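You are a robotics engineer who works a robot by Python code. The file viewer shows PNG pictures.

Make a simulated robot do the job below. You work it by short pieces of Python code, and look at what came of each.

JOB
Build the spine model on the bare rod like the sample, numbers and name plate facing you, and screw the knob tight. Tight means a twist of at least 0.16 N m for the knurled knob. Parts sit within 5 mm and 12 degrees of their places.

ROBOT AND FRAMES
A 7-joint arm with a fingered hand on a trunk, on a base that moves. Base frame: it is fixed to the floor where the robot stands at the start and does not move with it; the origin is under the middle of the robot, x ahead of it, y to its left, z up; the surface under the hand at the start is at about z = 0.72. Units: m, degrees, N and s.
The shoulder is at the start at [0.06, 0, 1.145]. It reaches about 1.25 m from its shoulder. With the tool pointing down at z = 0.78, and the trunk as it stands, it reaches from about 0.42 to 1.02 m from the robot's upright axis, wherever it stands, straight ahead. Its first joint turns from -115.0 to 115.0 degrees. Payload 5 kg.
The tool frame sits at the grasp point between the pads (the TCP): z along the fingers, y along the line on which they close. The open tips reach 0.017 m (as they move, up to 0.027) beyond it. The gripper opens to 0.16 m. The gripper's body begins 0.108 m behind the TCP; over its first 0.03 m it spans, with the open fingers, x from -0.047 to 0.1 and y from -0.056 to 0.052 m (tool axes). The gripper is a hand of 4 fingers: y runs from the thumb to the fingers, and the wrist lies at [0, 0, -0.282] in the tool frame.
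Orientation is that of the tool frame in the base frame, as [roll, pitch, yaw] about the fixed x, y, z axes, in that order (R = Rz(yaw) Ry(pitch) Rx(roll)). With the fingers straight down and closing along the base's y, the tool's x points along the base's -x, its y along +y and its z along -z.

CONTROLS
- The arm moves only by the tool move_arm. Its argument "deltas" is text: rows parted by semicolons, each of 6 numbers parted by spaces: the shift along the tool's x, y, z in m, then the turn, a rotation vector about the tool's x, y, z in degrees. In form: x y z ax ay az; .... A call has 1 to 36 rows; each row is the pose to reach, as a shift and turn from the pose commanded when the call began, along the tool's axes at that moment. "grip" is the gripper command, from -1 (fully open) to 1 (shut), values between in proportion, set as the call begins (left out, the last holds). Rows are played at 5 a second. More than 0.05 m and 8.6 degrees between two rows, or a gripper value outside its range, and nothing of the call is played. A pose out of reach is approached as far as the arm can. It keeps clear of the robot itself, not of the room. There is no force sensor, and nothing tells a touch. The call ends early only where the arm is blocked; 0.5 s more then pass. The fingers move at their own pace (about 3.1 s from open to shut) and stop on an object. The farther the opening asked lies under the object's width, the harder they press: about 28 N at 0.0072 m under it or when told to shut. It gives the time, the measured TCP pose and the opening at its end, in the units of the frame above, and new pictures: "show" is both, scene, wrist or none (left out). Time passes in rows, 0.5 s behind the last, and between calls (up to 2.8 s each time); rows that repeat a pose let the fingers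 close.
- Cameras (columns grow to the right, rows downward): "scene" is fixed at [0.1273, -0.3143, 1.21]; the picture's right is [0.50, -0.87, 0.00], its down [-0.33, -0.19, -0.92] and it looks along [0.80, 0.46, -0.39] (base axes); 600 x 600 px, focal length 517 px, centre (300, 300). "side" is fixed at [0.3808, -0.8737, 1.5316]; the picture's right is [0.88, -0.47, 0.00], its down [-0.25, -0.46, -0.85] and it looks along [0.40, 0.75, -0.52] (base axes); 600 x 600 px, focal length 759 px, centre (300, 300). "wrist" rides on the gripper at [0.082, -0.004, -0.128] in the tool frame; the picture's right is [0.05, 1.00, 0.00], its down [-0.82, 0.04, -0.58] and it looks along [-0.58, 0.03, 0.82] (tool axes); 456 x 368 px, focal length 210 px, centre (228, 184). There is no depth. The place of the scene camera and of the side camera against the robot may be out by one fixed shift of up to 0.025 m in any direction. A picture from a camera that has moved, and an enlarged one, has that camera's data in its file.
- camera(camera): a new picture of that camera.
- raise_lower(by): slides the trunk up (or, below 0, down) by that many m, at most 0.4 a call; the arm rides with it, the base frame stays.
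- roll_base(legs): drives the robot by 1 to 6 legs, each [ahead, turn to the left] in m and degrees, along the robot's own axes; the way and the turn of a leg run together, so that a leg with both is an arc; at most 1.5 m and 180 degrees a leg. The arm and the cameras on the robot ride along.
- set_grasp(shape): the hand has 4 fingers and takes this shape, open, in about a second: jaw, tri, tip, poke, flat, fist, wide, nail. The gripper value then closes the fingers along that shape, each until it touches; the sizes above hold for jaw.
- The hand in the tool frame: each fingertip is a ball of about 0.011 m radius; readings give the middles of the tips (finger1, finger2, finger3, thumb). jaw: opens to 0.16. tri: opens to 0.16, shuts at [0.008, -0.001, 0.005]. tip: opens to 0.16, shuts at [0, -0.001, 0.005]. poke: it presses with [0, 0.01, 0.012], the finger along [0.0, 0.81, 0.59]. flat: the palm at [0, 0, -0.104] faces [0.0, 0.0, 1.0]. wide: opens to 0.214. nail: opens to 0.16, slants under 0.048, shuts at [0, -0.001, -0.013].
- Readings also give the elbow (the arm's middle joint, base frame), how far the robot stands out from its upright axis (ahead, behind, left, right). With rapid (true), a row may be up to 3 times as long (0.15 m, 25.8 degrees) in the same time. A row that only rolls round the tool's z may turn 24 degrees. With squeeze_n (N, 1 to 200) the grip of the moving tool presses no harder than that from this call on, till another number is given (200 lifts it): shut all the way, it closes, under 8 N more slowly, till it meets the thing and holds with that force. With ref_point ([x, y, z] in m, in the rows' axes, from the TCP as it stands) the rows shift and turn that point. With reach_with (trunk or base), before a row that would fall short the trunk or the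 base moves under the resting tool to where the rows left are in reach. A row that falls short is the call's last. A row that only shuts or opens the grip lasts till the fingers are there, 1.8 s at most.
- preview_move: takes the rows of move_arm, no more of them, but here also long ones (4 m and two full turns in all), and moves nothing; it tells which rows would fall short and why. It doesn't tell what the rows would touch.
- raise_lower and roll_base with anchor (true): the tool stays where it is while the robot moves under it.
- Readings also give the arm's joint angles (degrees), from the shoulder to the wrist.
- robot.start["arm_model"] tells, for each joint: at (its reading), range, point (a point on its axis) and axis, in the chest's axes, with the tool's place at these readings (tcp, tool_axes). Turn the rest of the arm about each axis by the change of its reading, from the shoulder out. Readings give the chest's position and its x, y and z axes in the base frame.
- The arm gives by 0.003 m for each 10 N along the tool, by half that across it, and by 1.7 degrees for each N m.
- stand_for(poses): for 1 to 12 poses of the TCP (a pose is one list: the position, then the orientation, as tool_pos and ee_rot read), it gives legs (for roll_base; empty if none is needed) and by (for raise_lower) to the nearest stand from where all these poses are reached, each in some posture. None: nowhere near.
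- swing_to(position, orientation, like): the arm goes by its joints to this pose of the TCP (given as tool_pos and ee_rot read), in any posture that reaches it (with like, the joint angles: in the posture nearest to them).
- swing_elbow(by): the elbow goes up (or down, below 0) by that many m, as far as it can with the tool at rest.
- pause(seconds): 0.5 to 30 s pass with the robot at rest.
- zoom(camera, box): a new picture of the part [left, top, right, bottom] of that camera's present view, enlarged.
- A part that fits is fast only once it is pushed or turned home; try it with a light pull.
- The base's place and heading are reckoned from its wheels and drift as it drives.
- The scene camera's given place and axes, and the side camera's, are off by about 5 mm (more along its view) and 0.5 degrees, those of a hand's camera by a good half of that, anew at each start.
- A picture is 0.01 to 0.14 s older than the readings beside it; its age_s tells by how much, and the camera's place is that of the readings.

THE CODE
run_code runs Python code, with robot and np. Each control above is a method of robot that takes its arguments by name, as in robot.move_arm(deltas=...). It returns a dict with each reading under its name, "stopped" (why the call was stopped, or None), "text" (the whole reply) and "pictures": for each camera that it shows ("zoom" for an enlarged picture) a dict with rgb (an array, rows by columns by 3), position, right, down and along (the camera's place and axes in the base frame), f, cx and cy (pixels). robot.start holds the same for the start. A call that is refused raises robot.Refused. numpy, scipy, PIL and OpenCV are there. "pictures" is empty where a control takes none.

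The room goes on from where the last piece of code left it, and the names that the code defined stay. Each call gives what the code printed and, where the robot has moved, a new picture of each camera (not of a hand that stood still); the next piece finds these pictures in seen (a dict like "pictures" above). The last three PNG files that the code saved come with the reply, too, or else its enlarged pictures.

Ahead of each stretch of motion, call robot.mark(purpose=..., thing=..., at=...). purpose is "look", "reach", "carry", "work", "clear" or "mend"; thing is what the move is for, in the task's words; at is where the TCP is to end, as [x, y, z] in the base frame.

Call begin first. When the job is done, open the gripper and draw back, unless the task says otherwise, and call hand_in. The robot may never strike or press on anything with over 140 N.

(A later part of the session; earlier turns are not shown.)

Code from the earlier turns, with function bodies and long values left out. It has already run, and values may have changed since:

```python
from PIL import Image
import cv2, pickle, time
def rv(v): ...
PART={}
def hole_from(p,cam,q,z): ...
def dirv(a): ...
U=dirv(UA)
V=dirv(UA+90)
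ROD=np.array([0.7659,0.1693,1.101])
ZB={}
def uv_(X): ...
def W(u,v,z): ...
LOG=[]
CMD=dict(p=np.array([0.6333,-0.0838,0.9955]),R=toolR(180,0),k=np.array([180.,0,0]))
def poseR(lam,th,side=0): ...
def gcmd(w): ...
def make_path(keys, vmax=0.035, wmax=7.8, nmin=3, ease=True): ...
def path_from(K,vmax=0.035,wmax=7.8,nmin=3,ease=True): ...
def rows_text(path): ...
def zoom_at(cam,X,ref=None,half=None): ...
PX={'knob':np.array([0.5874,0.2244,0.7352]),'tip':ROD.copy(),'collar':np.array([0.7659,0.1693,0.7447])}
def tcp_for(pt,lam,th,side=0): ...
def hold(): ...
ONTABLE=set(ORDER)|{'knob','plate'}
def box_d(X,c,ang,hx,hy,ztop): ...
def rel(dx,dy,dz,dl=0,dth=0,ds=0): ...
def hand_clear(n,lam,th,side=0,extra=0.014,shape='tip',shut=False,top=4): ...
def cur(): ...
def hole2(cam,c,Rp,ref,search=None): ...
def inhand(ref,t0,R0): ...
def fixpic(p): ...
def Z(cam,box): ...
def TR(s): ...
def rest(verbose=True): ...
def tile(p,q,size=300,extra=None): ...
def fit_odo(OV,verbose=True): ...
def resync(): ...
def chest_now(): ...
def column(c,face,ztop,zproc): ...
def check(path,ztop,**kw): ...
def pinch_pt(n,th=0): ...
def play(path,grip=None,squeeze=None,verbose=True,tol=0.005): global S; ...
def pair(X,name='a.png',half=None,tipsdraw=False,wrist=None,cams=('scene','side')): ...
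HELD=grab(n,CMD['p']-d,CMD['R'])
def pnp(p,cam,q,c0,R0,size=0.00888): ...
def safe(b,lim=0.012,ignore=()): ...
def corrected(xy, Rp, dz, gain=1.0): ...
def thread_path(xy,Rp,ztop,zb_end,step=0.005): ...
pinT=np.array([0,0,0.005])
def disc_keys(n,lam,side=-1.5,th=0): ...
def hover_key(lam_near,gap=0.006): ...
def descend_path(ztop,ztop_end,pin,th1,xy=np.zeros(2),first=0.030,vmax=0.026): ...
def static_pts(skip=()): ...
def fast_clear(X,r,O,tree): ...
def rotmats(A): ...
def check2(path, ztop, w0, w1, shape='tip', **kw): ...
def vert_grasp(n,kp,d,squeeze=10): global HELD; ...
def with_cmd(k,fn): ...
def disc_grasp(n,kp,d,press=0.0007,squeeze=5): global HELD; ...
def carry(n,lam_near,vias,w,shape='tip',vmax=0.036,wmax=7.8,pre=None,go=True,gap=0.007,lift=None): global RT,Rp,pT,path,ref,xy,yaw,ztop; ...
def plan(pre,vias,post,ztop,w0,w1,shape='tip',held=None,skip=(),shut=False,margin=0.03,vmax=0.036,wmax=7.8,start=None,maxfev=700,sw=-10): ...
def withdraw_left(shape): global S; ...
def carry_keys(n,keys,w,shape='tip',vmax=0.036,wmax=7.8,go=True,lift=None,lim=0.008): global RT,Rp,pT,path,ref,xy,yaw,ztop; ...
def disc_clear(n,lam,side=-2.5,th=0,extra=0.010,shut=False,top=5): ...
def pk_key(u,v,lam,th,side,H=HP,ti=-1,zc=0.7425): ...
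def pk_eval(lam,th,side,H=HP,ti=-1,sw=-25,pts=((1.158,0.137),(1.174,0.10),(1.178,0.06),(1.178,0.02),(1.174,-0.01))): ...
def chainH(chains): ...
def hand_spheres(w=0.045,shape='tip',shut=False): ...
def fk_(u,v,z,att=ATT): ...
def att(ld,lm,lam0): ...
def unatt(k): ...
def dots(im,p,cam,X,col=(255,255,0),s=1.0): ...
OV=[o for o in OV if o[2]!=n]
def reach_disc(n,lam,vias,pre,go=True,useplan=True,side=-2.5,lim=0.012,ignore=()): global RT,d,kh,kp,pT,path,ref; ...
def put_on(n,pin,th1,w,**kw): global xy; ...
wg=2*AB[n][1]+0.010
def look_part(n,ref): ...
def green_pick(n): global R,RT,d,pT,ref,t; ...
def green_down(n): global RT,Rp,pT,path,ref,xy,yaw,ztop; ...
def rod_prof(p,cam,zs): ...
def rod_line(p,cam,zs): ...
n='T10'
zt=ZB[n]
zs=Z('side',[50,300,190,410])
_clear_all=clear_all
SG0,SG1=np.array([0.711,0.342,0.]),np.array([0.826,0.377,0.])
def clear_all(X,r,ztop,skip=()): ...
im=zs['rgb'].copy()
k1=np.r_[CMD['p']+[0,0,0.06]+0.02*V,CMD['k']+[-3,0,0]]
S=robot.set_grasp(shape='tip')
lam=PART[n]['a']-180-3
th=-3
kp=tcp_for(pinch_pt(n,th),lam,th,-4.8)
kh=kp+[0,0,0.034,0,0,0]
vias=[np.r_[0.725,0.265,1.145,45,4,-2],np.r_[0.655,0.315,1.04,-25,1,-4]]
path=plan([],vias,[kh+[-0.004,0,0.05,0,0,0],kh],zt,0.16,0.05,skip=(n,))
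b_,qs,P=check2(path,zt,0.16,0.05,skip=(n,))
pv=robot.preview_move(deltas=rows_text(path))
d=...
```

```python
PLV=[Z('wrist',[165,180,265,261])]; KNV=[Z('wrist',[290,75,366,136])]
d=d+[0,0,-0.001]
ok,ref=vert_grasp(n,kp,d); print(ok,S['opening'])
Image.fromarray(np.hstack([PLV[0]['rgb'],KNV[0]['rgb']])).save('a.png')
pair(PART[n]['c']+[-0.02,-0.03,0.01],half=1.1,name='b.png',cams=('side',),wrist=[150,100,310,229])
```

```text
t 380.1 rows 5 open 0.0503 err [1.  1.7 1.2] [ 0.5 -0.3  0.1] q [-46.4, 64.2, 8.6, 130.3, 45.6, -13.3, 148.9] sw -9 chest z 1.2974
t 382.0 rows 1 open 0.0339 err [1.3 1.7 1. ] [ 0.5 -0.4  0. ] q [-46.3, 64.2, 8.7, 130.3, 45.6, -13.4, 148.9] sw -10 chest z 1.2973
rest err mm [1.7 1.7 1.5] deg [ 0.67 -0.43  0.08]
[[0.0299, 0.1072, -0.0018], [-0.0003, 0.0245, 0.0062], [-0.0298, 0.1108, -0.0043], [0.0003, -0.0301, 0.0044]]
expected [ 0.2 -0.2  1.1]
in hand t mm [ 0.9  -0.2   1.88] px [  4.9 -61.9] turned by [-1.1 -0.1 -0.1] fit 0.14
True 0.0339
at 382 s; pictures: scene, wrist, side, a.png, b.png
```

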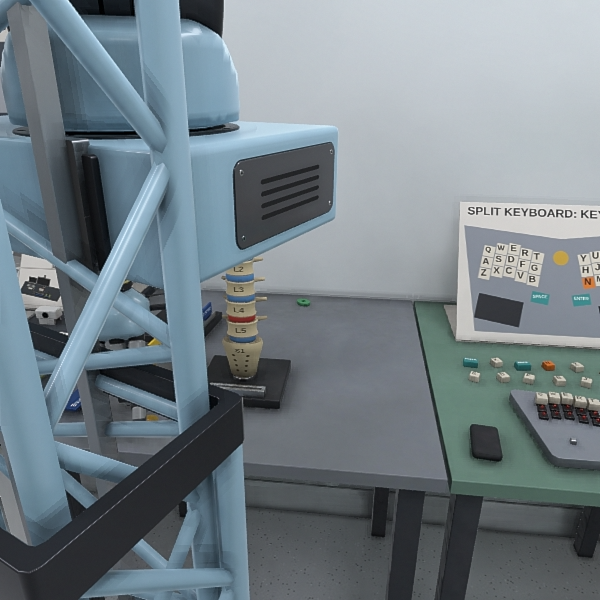

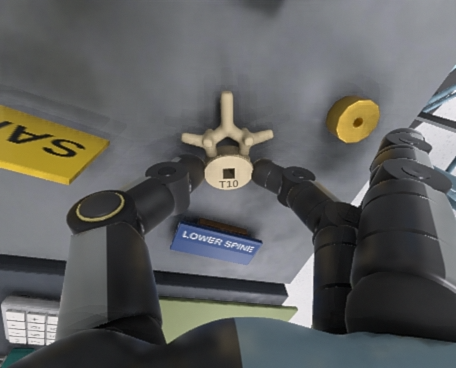

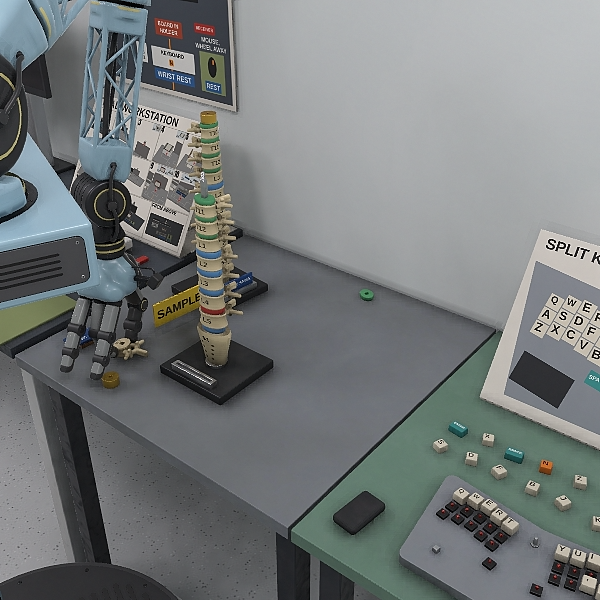

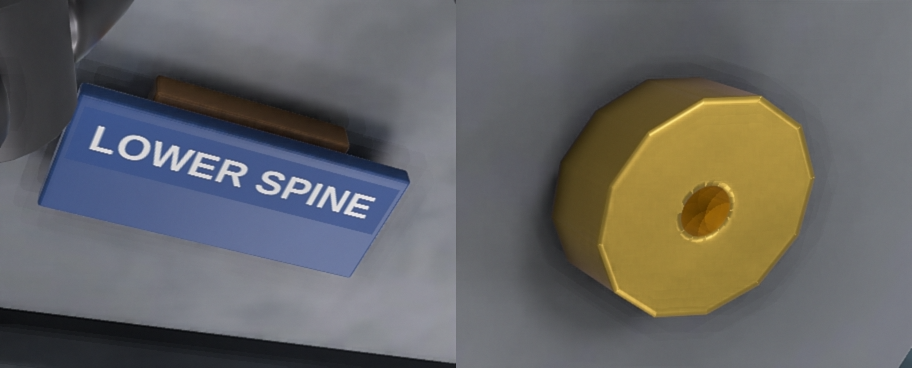

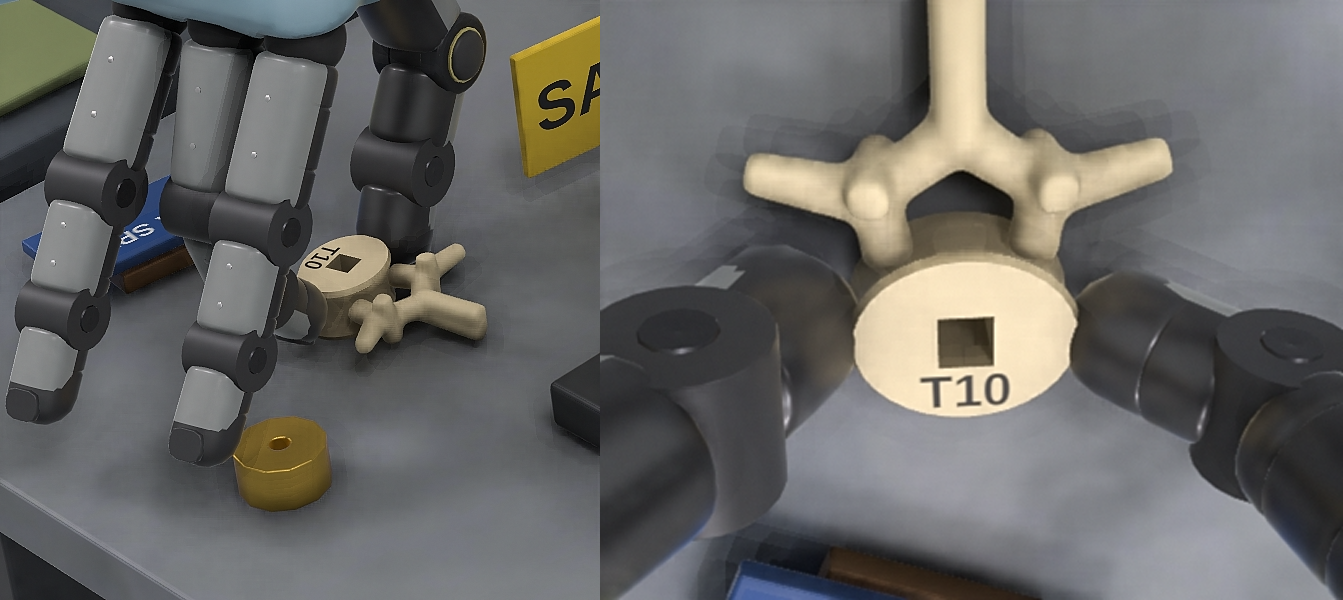

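```python
PLV.append(Z('wrist',[163,203,271,290])); KNV.append(Z('wrist',[316,90,392,151]))
kh=hover_key(23,0.007); c0=cur()
robot.mark(purpose='carry',thing='vertebra T10 to the rod',at=[float(v) for v in kh[:3]])
play(np.array([c0+[0,0,z,0,0,0] for z in (0.004,0.011,0.018,0.021)])); pT,RT,ref=rest(); print(S['opening'],S['fingertips'])
t,R,pw,qw=inhand(ref,HELD['t'],HELD['R'])
```

```text
t 383.3 rows 4 open 0.034 err [ 0.3  1.4 -0.8] [ 0.2  0.  -0. ] q [-47.9, 61.4, 7.3, 131.5, 47.3, -10.9, 148.1] sw -8 chest z 1.2973
rest err mm [0.3 1.7 0.9] deg [ 0.31 -0.03  0.1 ]
0.034 [[0.0298, 0.1006, 0.0036], [-0.0003, 0.0245, 0.0062], [-0.0301, 0.0973, 0.004], [0.0003, -0.0301, 0.0044]]
in hand t mm [0.92 0.08 1.9 ] px [  7.2 -62. ] turned by [-0.4 -0.1 -0.5] fit 0.05
at 383 s; pictures: scene, wrist, side, 803_zoom.png, 804_zoom.png, 807_zoom.png
```

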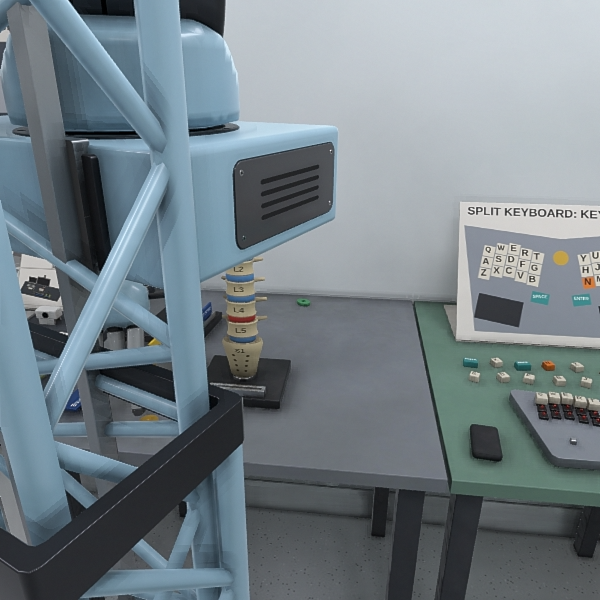

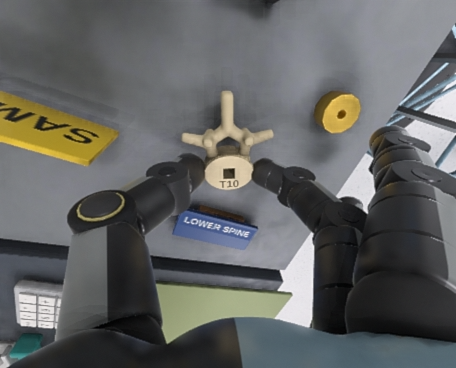

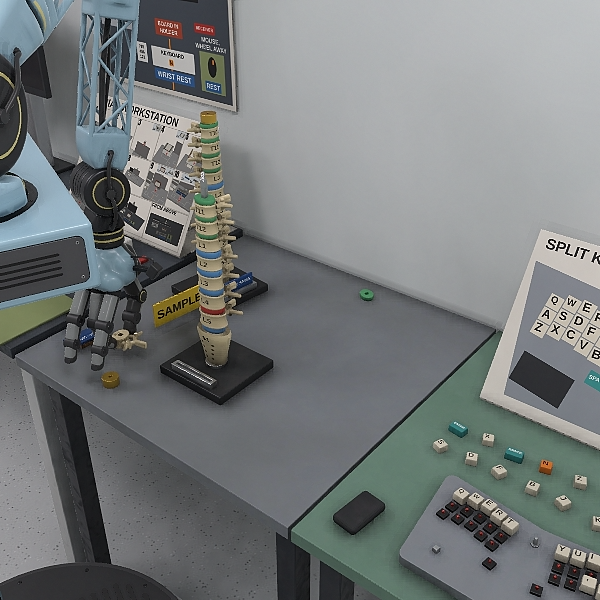

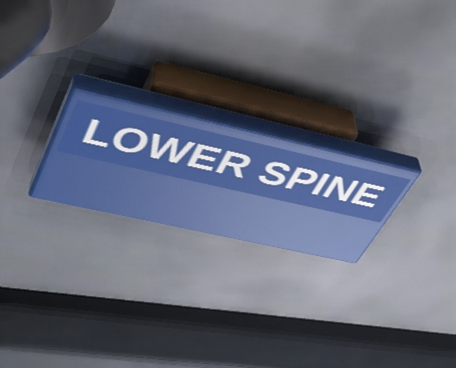

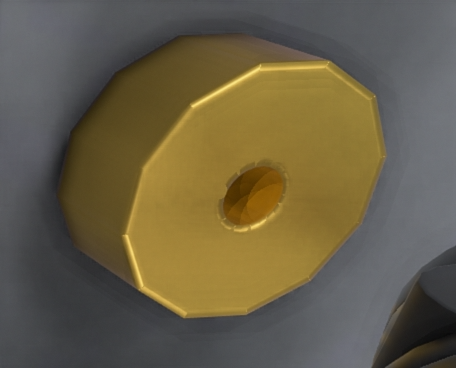

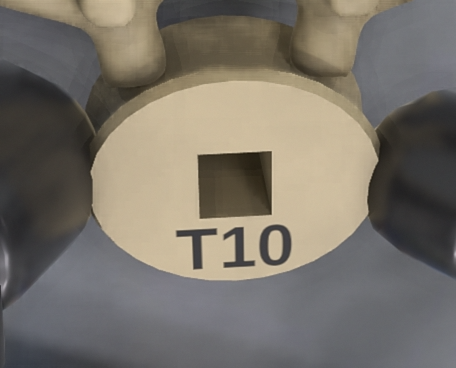

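```python
HELD['t']=t; HELD['R']=R; kh=hover_key(23,0.007); c0=cur(); print(kh)
keys=[np.r_[0.632,0.303,0.86,-45,-3,-4.8],np.r_[0.66,0.295,1.04,-22,-3,-4.8],np.r_[0.715,0.235,1.145,5,-3,-4.6],kh+[-0.003,0.004,0.018,-1,0,0],kh]
print(carry_keys(n,keys,0.034,lim=0.014,vmax=0.033))
```

```text
[ 0.7638  0.1682  1.1305 19.5494 -3.2328 -3.3193]
rows 18 tight: [('part:rod', 1, 17), ('hand:rod', 18, 17), ('hand:sign', 23, 0), ('part:table', 25, 0), ('hand:table', 28, 0), ('hand:knob', 32, 0)]
  q end [-70.   9. -44. 143.   6.  28.  92.] sw 7 margin [ 25.  24. 101.   4. 116.  82.  24.] max step [ 5.  5.  6.  2.  6.  5. 11.]
t 387.6 rows 18 open 0.0338 err [ 0.1  1.1 -0.9] [ 0.  -0.3 -0. ] q [-69.6, 9.1, -43.8, 142.8, 5.3, 27.7, 92.4] sw 7 chest z 1.2974
rest err mm [-0.4  0.3  1.3] deg [-0.03 -0.2  -0.02]
in hand t mm [0.87 0.12 2.19] px [  7.5 -62.9] turned by [ 0.3 -0.4 -0.2] fit 0.06
side 0.02 wrist 0.08 rod 1.51 (2.47) -> offset mm [0.75 2.08] top z 1.1294 | by readings [-0.21 -0.22] 1.1296 | yaw 0.1 up [ 0.3 -0.1]
True
at 388 s; pictures: scene, wrist, side, t.png
```

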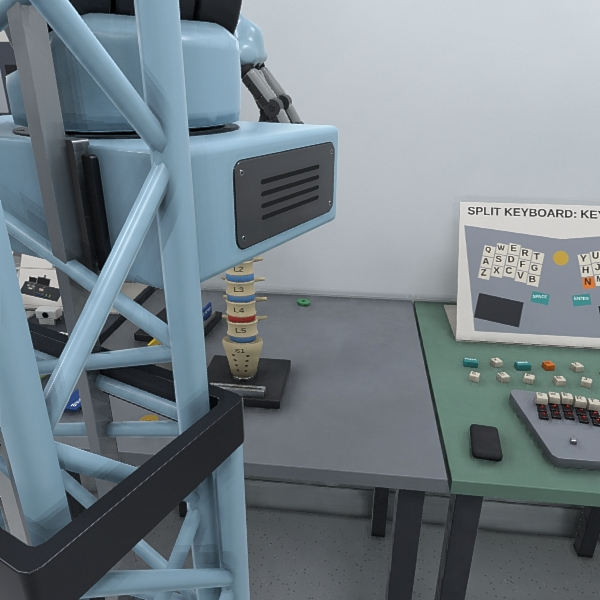

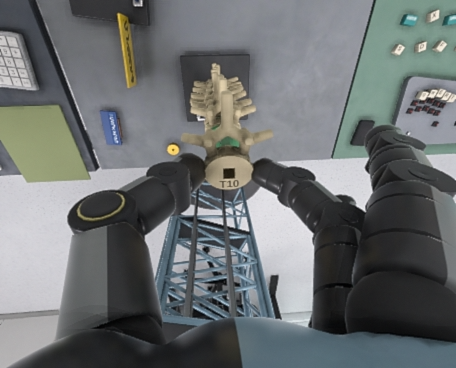

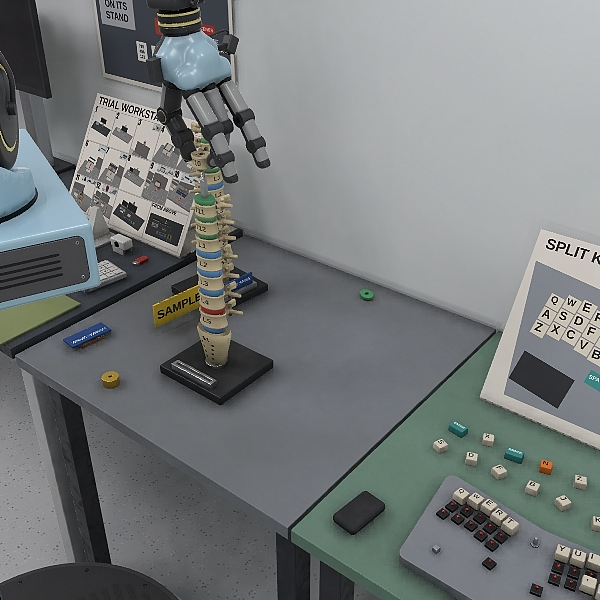

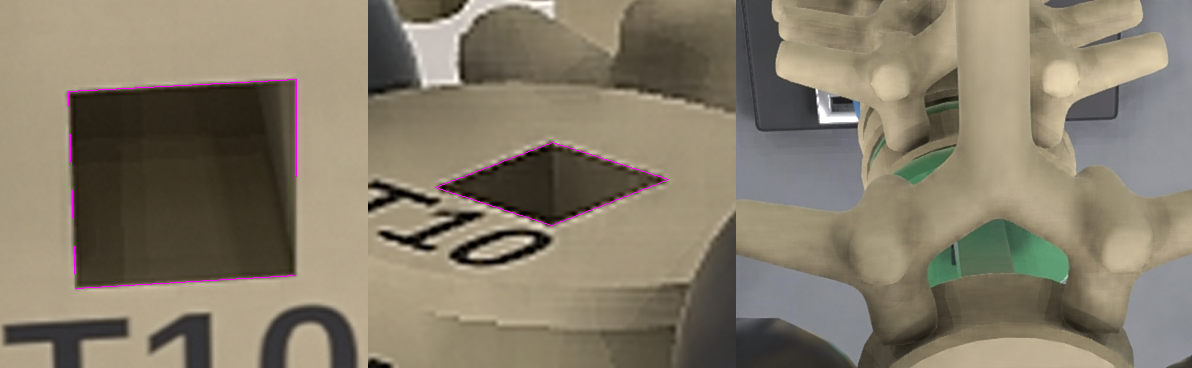

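```python
pr=zoom_at('wrist',np.r_[ROD[:2],1.06],ref)
ts,gr,hw,n_=rod_prof(pr,'wrist',np.linspace(1.052,1.060,8))
pk=[i for i in range(1,360) if gr[i]>gr[i-1] and gr[i]>=gr[i+1] and gr[i]>0.6]; print('hw',hw,[(round(ts[i]*1e3,2),round(gr[i],1)) for i in pk])
im=cv2.resize(pr['rgb'],None,fx=2,fy=2,interpolation=cv2.INTER_CUBIC)
for s_ in (-1,1):
  for s2 in (-1,1): dots(im,pr,'wrist',np.array([np.r_[ROD[:2],z]+s_*0.004*V+s2*0.004*U for z in np.linspace(1.0605,1.075,4)]),s=2,col=(255,255,0) if s2>0 else (255,0,0))
Image.fromarray(im).save('a.png')
```

```text
hw 0.004459562535031075 [(np.float64(-7.1), np.float64(0.9)), (np.float64(-6.8), np.float64(0.9)), (np.float64(-3.1), np.float64(0.8)), (np.float64(-2.4), np.float64(1.0)), (np.float64(-0.5), np.float64(1.0)), (np.float64(5.4), np.float64(2.6)), (np.float64(6.25), np.float64(1.1)), (np.float64(7.8), np.float64(1.5)), (np.float64(8.3), np.float64(1.4))]
at 388 s; pictures: a.png
```

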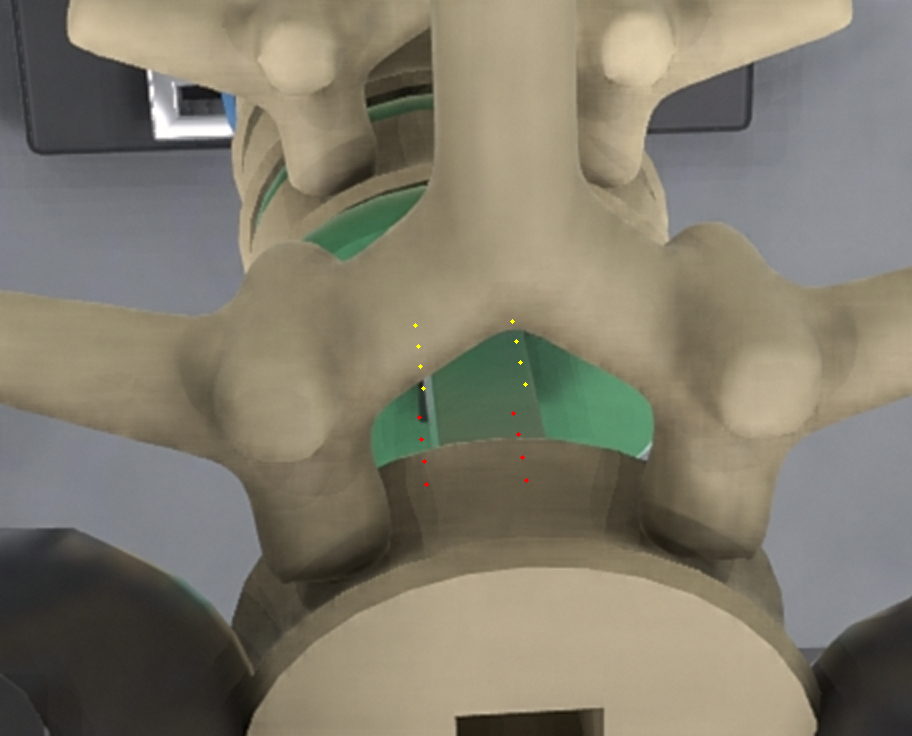

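```python
xy=np.array([0.00033,0.00095])
robot.mark(purpose='carry',thing='vertebra T10 down the rod',at=[float(ROD[0]),float(ROD[1]),float(ZB[n]+0.02)])
print(put_on(n,pinT,None,0.034,extra=0.001))
pT,RT,ref=rest(); print(S['opening'],S['fingertips'])
pair(np.r_[ROD[:2],ZB[n]+0.015],half=0.6,name='b.png',cams=('side',),wrist=[150,100,310,229])
```

```text
lag [-0.1  0.7]
rows 11 tight: [('hand:rod', 10, 4), ('hand:sample', 201, 10), ('arm:rod', 253, 10), ('hand:stack', 257, 10), ('hand:stand', 316, 10), ('hand:sign', 318, 10), ('hand:sbase', 337, 10)]
  q end [-62.  16. -36. 145.  16.  20.  83.] sw 10 limit margin [ 42.  27. 103.   2. 148.  87.  80.] min|j6| 20.0 max step [2. 1. 2. 0. 2. 1. 2.]
t 390.1 rows 11 open 0.0332 err [-0.7 -0.2 -0.1] [ 0.  -0.1  0.2] q [-61.8, 15.8, -36.4, 144.4, 15.8, 20.5, 82.6] sw 9 chest z 1.2974
True
rest err mm [-0.2  1.8  0.7] deg [0.08 0.01 0.19]
0.0332 [[0.0298, 0.1006, 0.0036], [-0.0003, 0.0245, 0.0062], [-0.0304, 0.0955, 0.0051], [0.0003, -0.0301, 0.0044]]
at 390 s; pictures: scene, wrist, side, b.png
```

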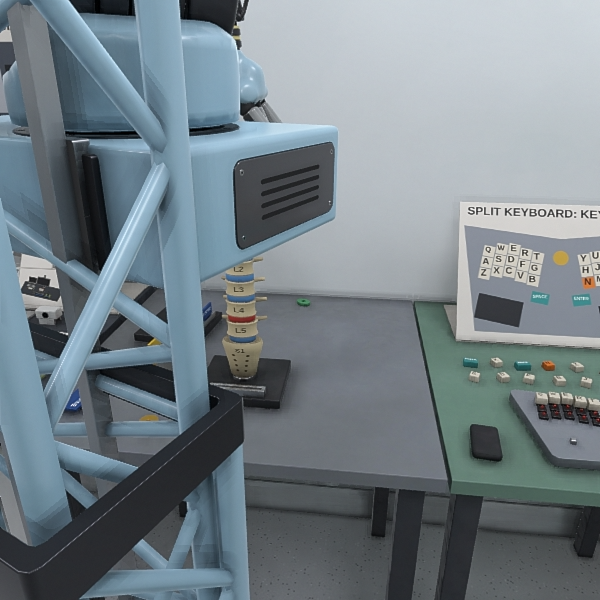

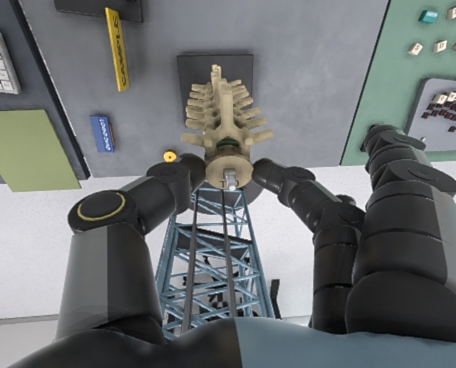

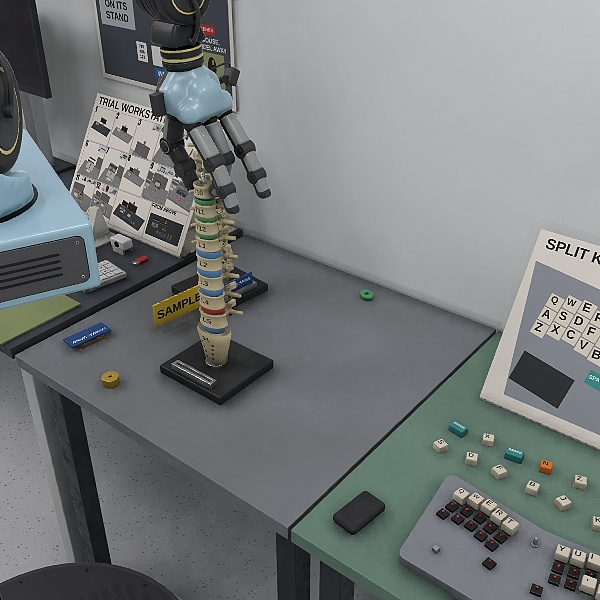

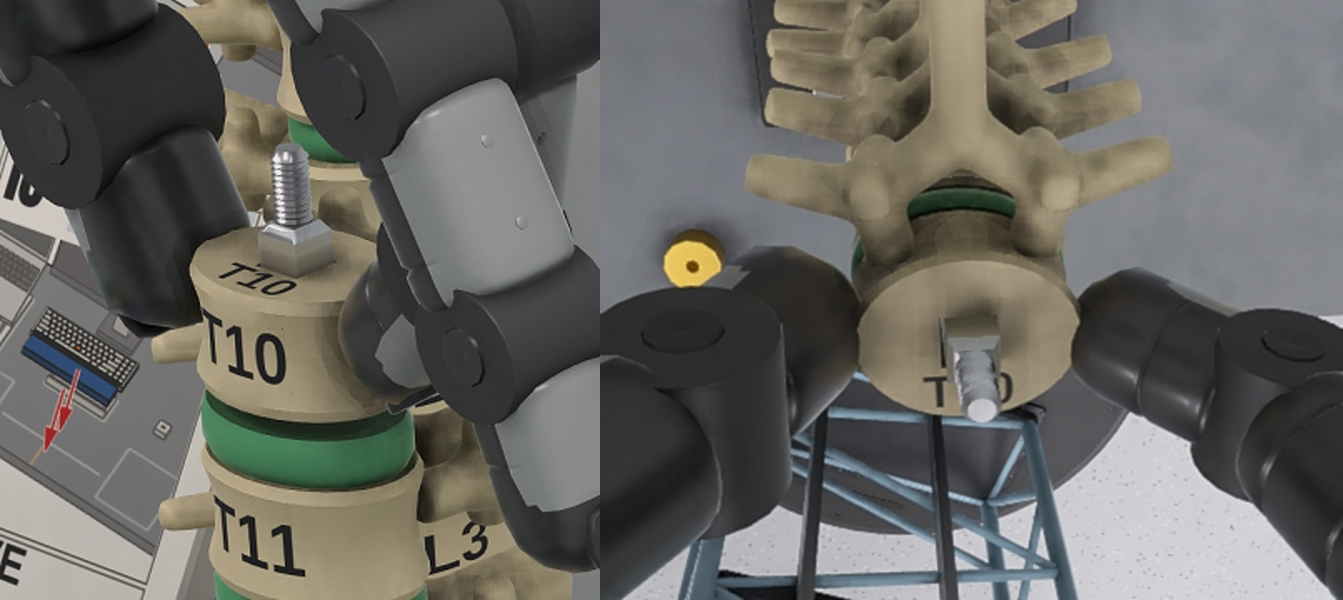

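```python
robot.mark(purpose='clear',thing='vertebra T10',at=[float(v) for v in CMD['p']+dirv(23)*0.06+[0,0,0.03]])
S=robot.set_grasp(shape='nail'); LOG.append(S); print(S['fingertips'])
n='G4'; zt=ZB[n]; F2T=np.array([0,0.091,0.006]); AT2=(113,0,4)
def f2_(u,v,z,a=AT2): return np.r_[W(u,v,z)-poseR(*a)@F2T,a]
u0,v0,_=uv_(PART[n]['c'])[0]
c0=cur(); pre=[np.r_[c0[:3]+dirv(23)*0.045+[0,0,0.02],c0[3:]]]
pA=plan(pre,[np.r_[0.96,0.2,1.0,65,0,0]],[f2_(u0-0.004,v0,0.79),f2_(u0,v0,0.755)],zt,0.16,0.16,shape='tip',skip=(n,))
pA=np.vstack([pA,np.array([f2_(u0,v0,z) for z in (0.747,0.740,0.7365,0.735)])])
b_,qs,P=check(pA,zt,w=0.16,shape='tip',skip=(n,)); print(pA[::2].round(3)); print(qs[::3].round(0))
pD=path_from(np.array([pA[-1],f2_(1.06,v0,0.7345)]),0.014); b2,q2,_=check(pD,zt,w=0.16,shape='tip',skip=(n,),q=qs[-1],start=pA[-1])
```

```text
[[0.0299, 0.1223, -0.013], [-0.0006, 0.0856, 0.0082], [-0.0301, 0.124, -0.0139], [0.0001, -0.0881, 0.0059]]
vias [[0.929, 0.201, 0.979, 65.586, 0.511]] cost 37.5
rows 22 tight: [('hand:table', 4, 21), ('hand:wall', 12, 17), ('hand:stack', 29, 8), ('hand:rod', 66, 0), ('arm:wall', 100, 18), ('hand:sample', 113, 9), ('hand:stand', 115, 21)]
  q end [-19.  69.   0.  89.  -1.  27.  -3.] sw 0 limit margin [ 50.  34. 110.   3. 144.  86.  88.] min|j6| 20.0 max step [ 7.  4.  6.  5.  3.  3. 11.]
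[[  0.774   0.173   1.09   19.431  -3.447  -3.485]
 [  0.831   0.19    1.095  22.325  -3.087  -3.272]
 [  0.872   0.195   1.057  37.505  -1.389  -2.145]
 [  0.901   0.198   1.016  52.779  -0.043  -0.993]
 [  0.935   0.202   0.972  68.095   0.507   0.202]
 [  0.973   0.208   0.93   83.419   0.394   1.472]
 [  1.011   0.215   0.886  98.74    0.209   2.773]
 [  1.046   0.222   0.827 111.631   0.022   3.882]
 [  1.056   0.225   0.777 113.      0.      4.   ]
 [  1.056   0.225   0.759 113.      0.      4.   ]
 [  1.056   0.225   0.749 113.      0.      4.   ]]
[[-62.  16. -36. 144.  16.  20.  83.]
 [-57.  20. -34. 135.  17.  26.  77.]
 [-40.  29. -20. 127.  20.  25.  49.]
 [-30.  39. -10. 119.  15.  24.  29.]
 [-23.  48.  -4. 108.   7.  26.  12.]
 [-19.  60.   0.  95.  -1.  29.  -2.]
 [-19.  67.   0.  90.  -1.  27.  -3.]
 [-19.  69.   0.  89.  -1.  27.  -3.]]
rows 9 tight: [('hand:table', 4, 8), ('hand:wall', 15, 0), ('hand:stand', 25, 8), ('hand:stack', 65, 8), ('arm:stack', 92, 8), ('hand:rod', 100, 8), ('arm:wall', 102, 0)]
  q end [-19.  65.   0. 103.  -1.  16.  -3.] sw 0 limit margin [ 93.  83. 147.  44. 163.  88. 169.] min|j6| 16.0 max step [0. 1. 0. 2. 0. 2. 0.]
at 391 s; pictures: scene, wrist, side
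```

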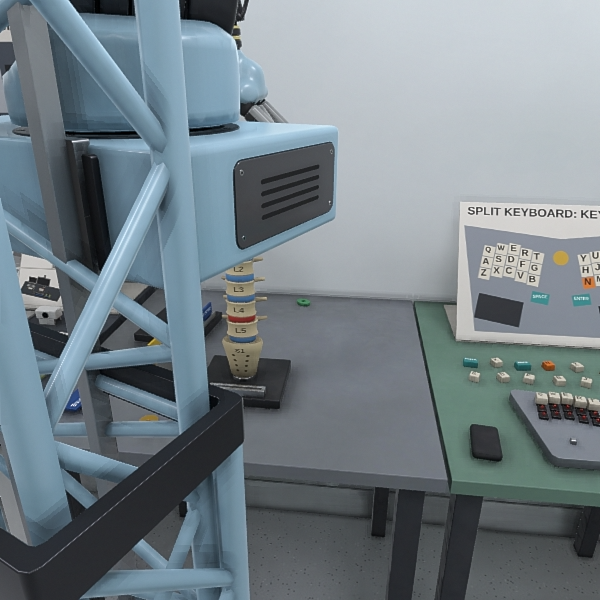

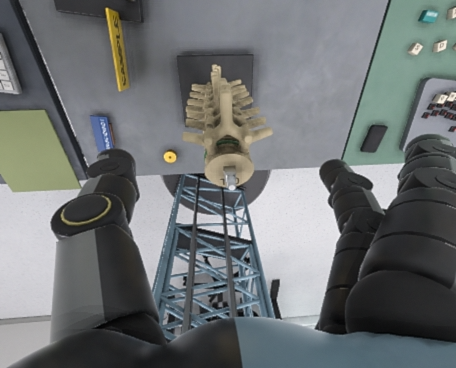

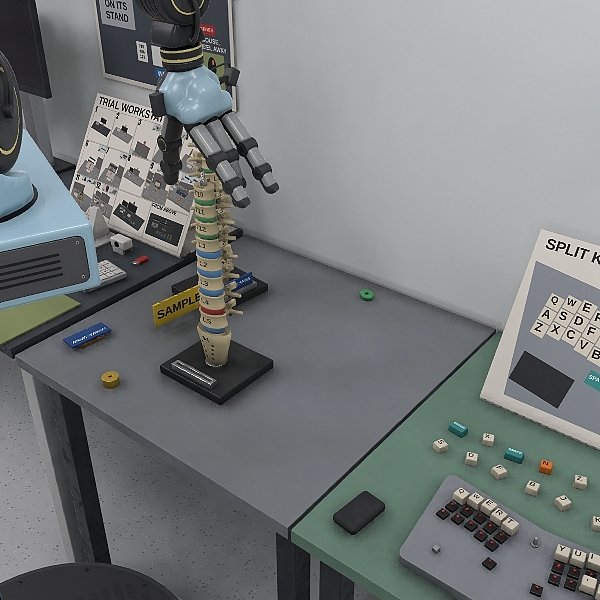

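```python
robot.mark(purpose='reach',thing='green disc by the wall',at=[float(v) for v in pA[-1][:3]])
play(pA[:-4],grip=-1); pT,RT,ref=rest(); print(S['fingertips'],uv_(pT+RT@np.array(S['fingertips'][1])),u0,v0)
zz=pair(PART[n]['c']+[0,0,0.012],half=0.6,name='b.png',tipsdraw=True,wrist=[280,100,440,229])
```

```text
t 395.1 rows 18 open 0.1589 err [ 1.2 -1.7 -0.9] [ 0.1 -0.1 -0.1] q [-18.6, 66.7, 0.7, 89.7, -1.8, 27.6, -2.4] sw -1 chest z 1.2974
rest err mm [ 0.5 -0.7  0.5] deg [0.02 0.15 0.03]
[[0.03, 0.1243, -0.0154], [-0.0002, 0.0903, 0.0058], [-0.0297, 0.1244, -0.0147], [0.0001, -0.093, 0.0042]] [[ 1.1501 -0.2078  0.7556]] 1.1506017722845587 -0.20674170994871763
at 395 s; pictures: scene, wrist, side, b.png
```

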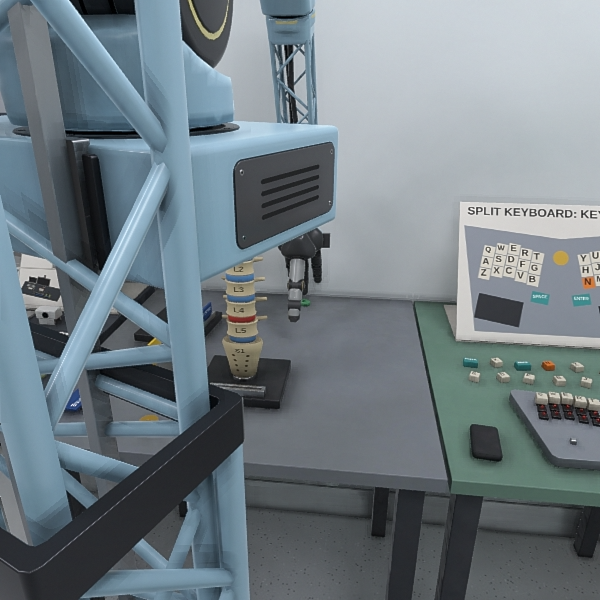

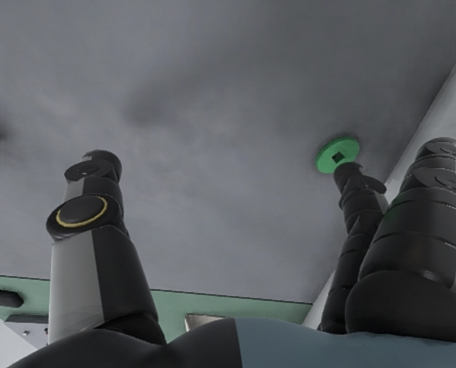

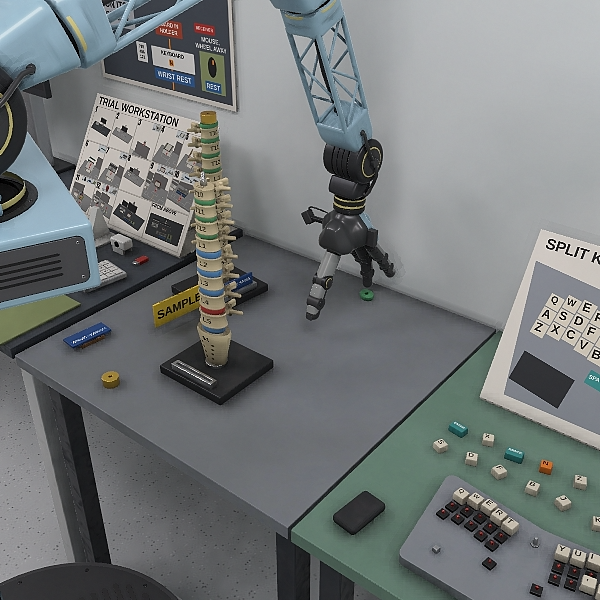

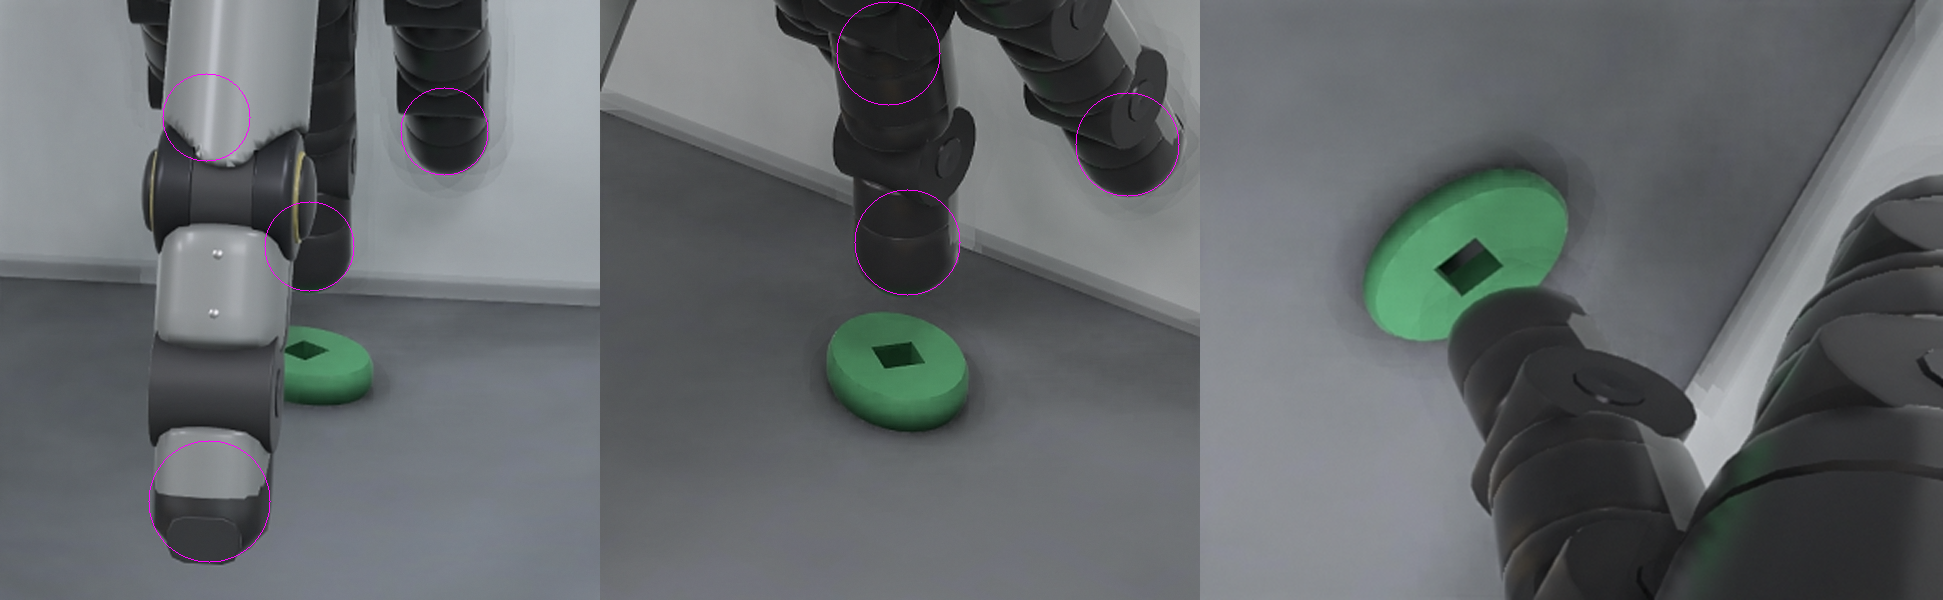

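```python
pP=np.array([f2_(u0,v0,z) for z in (0.749,0.742,0.738,0.7358,0.735)])
pD=path_from(np.array([pP[-1],f2_(1.058,v0,0.7345)]),0.014)
robot.mark(purpose='work',thing='green disc: slide it away from the wall',at=[float(v) for v in pD[-1][:3]])
play(np.vstack([pP,pD])); pT,RT,ref=rest(); tipw=pT+RT@np.array(S['fingertips'][1]); print(S['fingertips'],uv_(tipw))
zz=pair(tipw,half=0.6,name='b.png',tipsdraw=True,wrist=[280,100,440,229])
```

```text
t 398.2 rows 14 open 0.1602 err [-0.1  0.2  0.2] [ 0.4 -0.6 -0.1] q [-18.2, 64.5, 0.4, 104.0, -2.1, 14.8, -2.4] sw 0 chest z 1.2974
rest err mm [-1.1 -0.1  0.9] deg [ 0.28 -0.53 -0.03]
[[0.03, 0.1243, -0.0154], [0.0003, 0.0911, 0.0061], [-0.0297, 0.1244, -0.0147], [0.0001, -0.093, 0.0042]] [[ 1.0572 -0.2062  0.7362]]
at 398 s; pictures: scene, wrist, side, b.png
```

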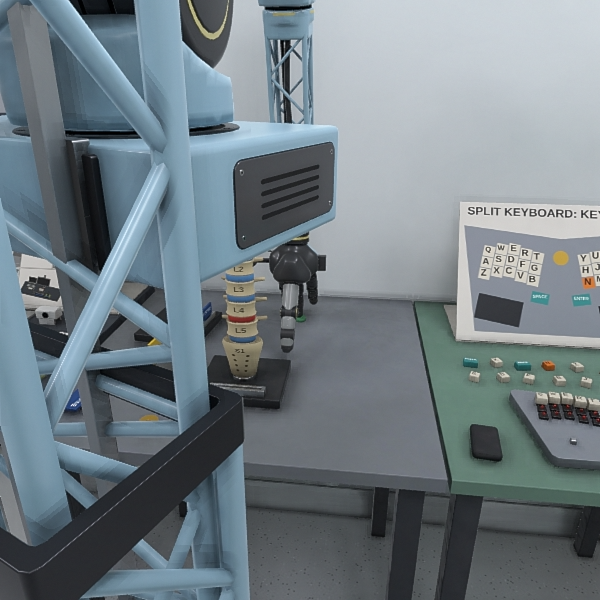

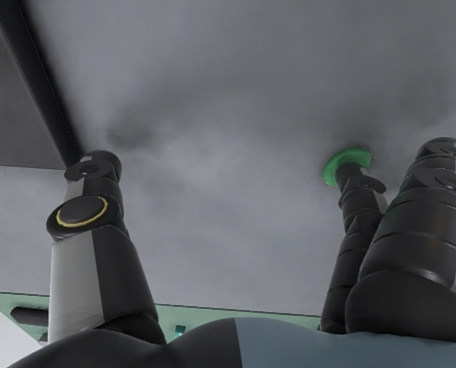

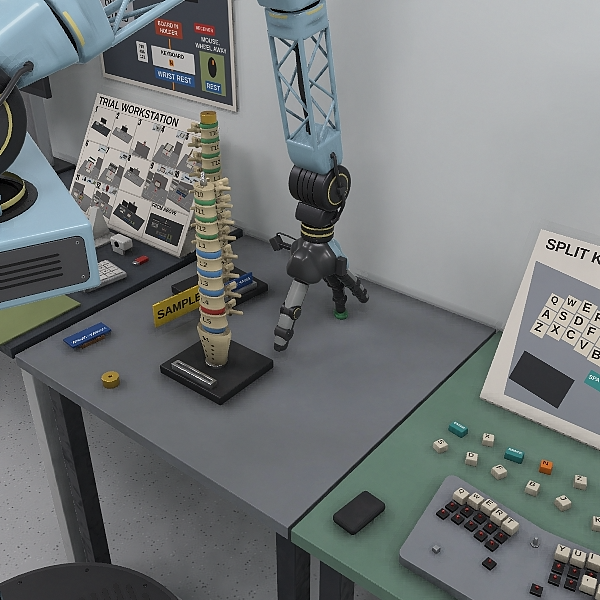

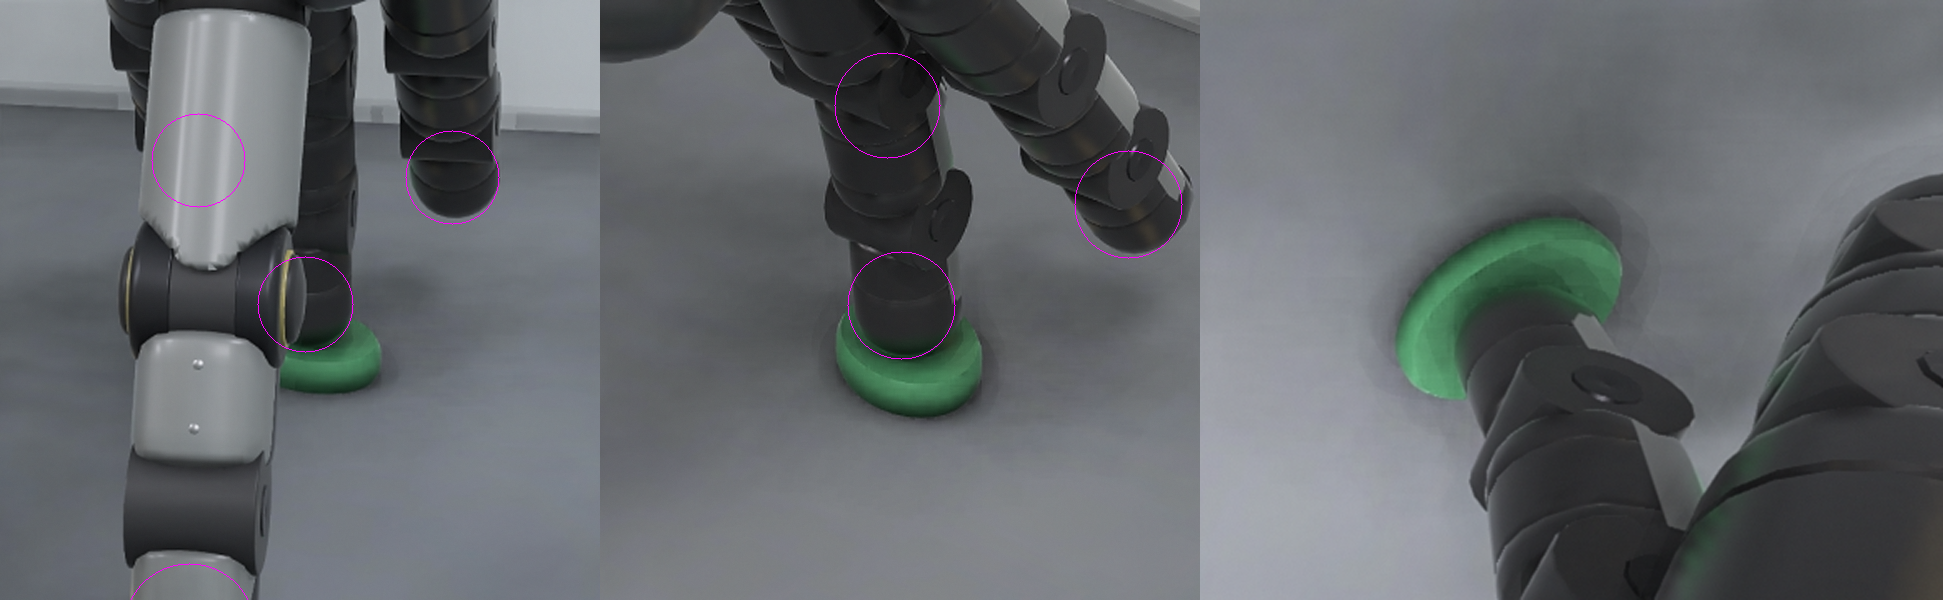

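```python
PART[n]['c']=W(1.0595,-0.2065,0.7275); OV=[o for o in OV if o[2]!=n]
lam=PART[n]['a']-90; kp,kh=disc_keys(n,lam,-2.5); kh=kh+[0,0,0.008,0,0,0]
robot.mark(purpose='reach',thing='green disc',at=[float(v) for v in kp[:3]])
play(np.array([rel(0,0,10),rel(1,0.5,26)]))
path=make_path([np.r_[W(1.02,-0.206,0.775),95,0,1],kh+[0,0,0.014,0,0,0],kh],vmax=0.014,wmax=4.2)
b_,qs,P=check2(path,zt,0.16,wg,shape='nail',skip=(n,))
if safe(b_,0.009):
    play(path,grip=gcmd(wg),squeeze=5); pT,RT,ref=rest()
    Rp_=rv(np.radians([0,0,PART[n]['a']])); pw,qw=hole2('wrist',PART[n]['c'],Rp_,ref,60); c,a_=hole_from(pw,'wrist',qw,PART[n]['c'][2]); da=(a_-PART[n]['a']+45)%90-45
    print((c-PART[n]['c'])*1000,da); Image.fromarray(tile(pw,qw,368)).save('t.png')
```

```text
t 399.3 rows 2 open 0.1594 err [ 0.4 -0.5 -1.1] [ 0.1  0.  -0.1] q [-18.2, 61.9, 0.4, 105.0, -2.1, 16.9, -2.4] sw 0 chest z 1.2974
rows 13 tight: [('hand:table', 10, 12), ('hand:wall', 22, 10), ('hand:stand', 39, 0), ('hand:stack', 58, 0), ('hand:rod', 101, 0), ('arm:stack', 101, 0)]
  q end [-25.  67.  -6.  94.  15.  17.  22.] sw 6 margin [ 87.  80. 141.  42. 149.  97. 150.] max step [1. 1. 1. 1. 2. 0. 3.]
t 402.3 rows 13 open 0.0401 err [-0.  -0.8  0. ] [-0.1 -0.1 -0.1] q [-24.6, 67.1, -6.5, 93.9, 14.5, 17.7, 22.6] sw 6 chest z 1.2974
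rest err mm [-0.5  0.1  0.9] deg [-0.15  0.05 -0.08]
[-2.6278 -1.1921  0.    ] -0.032006668047046105
at 402 s; pictures: scene, wrist, side, t.png
```

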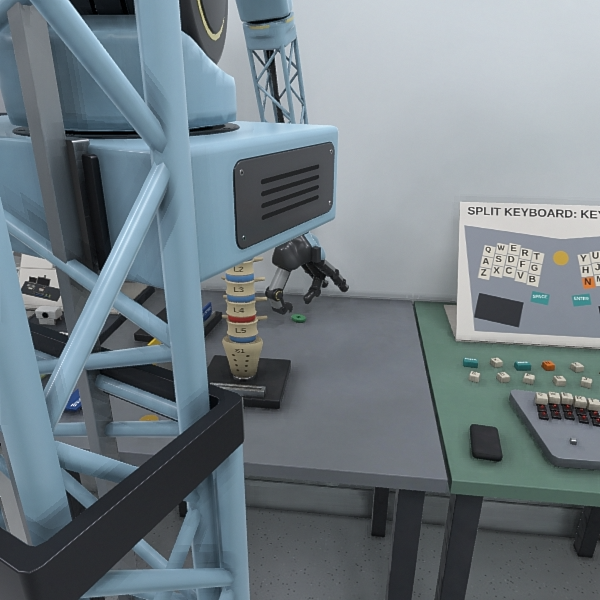

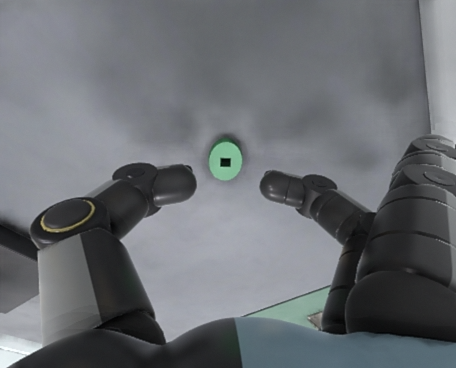

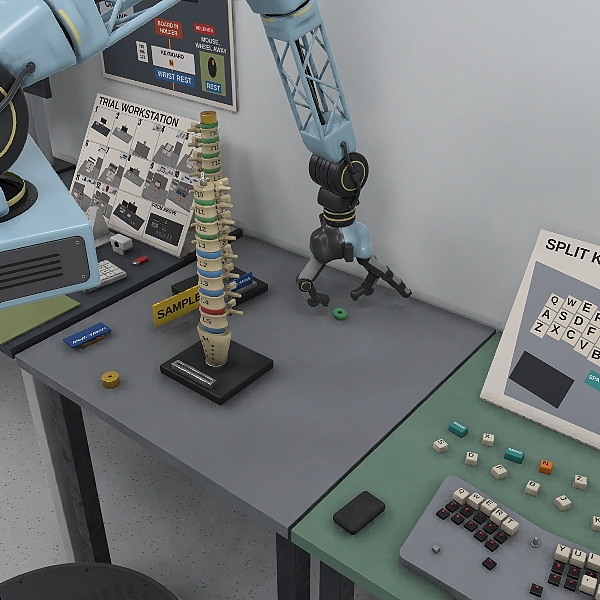

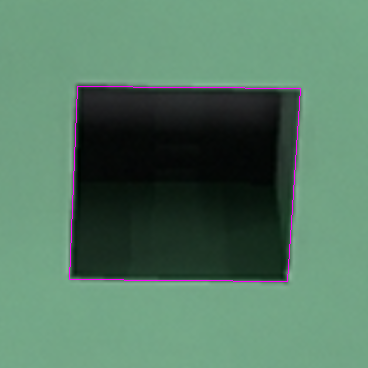

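```python
d=look_part(n,ref); print(d)
green_pick(n)
```

```text
look G4 shift mm [-2. -1. -0.] yaw diff -0.0 pnp z -2.1 fit 0.08
[-0.0022 -0.0012  0.    ]
t 403.4 rows 5 open 0.0393 err [-0.7 -0.7  1.4] [-0.1  0.  -0.1] q [-24.1, 70.3, -5.9, 92.0, 14.6, 16.4, 22.5] sw 6 chest z 1.2976
t 404.7 rows 1 open 0.0234 err [-0.  -0.7  0.6] [-0.1  0.  -0.1] q [-24.1, 70.3, -5.9, 92.0, 14.6, 16.4, 22.5] sw 6 chest z 1.2974
rest err mm [-0.3  0.7  1.7] deg [ 0.02  0.23 -0.07]
[[0.0304, 0.1205, -0.011], [-0.0006, 0.0196, -0.0119], [-0.0301, 0.1206, -0.0113], [0.0001, -0.0271, -0.0151]]
expected [  0.   0. -10.]
in hand t mm [-0.63 -1.51 -7.88] px [-6.  -5.4] turned by [0.4 0.3 0.3] fit 0.06
0.0234
t 405.7 rows 3 open 0.0188 err [-1.1  0.6  0.8] [-0.1  0.  -0.1] q [-24.3, 68.9, -6.1, 93.2, 14.6, 16.5, 22.5] sw 6 chest z 1.2974
rest err mm [-2.7 -1.8  2. ] deg [-0.01  0.11 -0.02]
0.0188 [[0.0297, 0.1007, 0.0018], [-0.0004, 0.0179, -0.0112], [-0.0303, 0.1021, 0.0012], [0.0, -0.026, -0.0139]]
in hand t mm [-1.11 -1.76 -3.22] px [ -8.5 -24.9] turned by [-1.5  0.1  0.5] fit 0.04
at 406 s; pictures: scene, wrist, side, b.png
```

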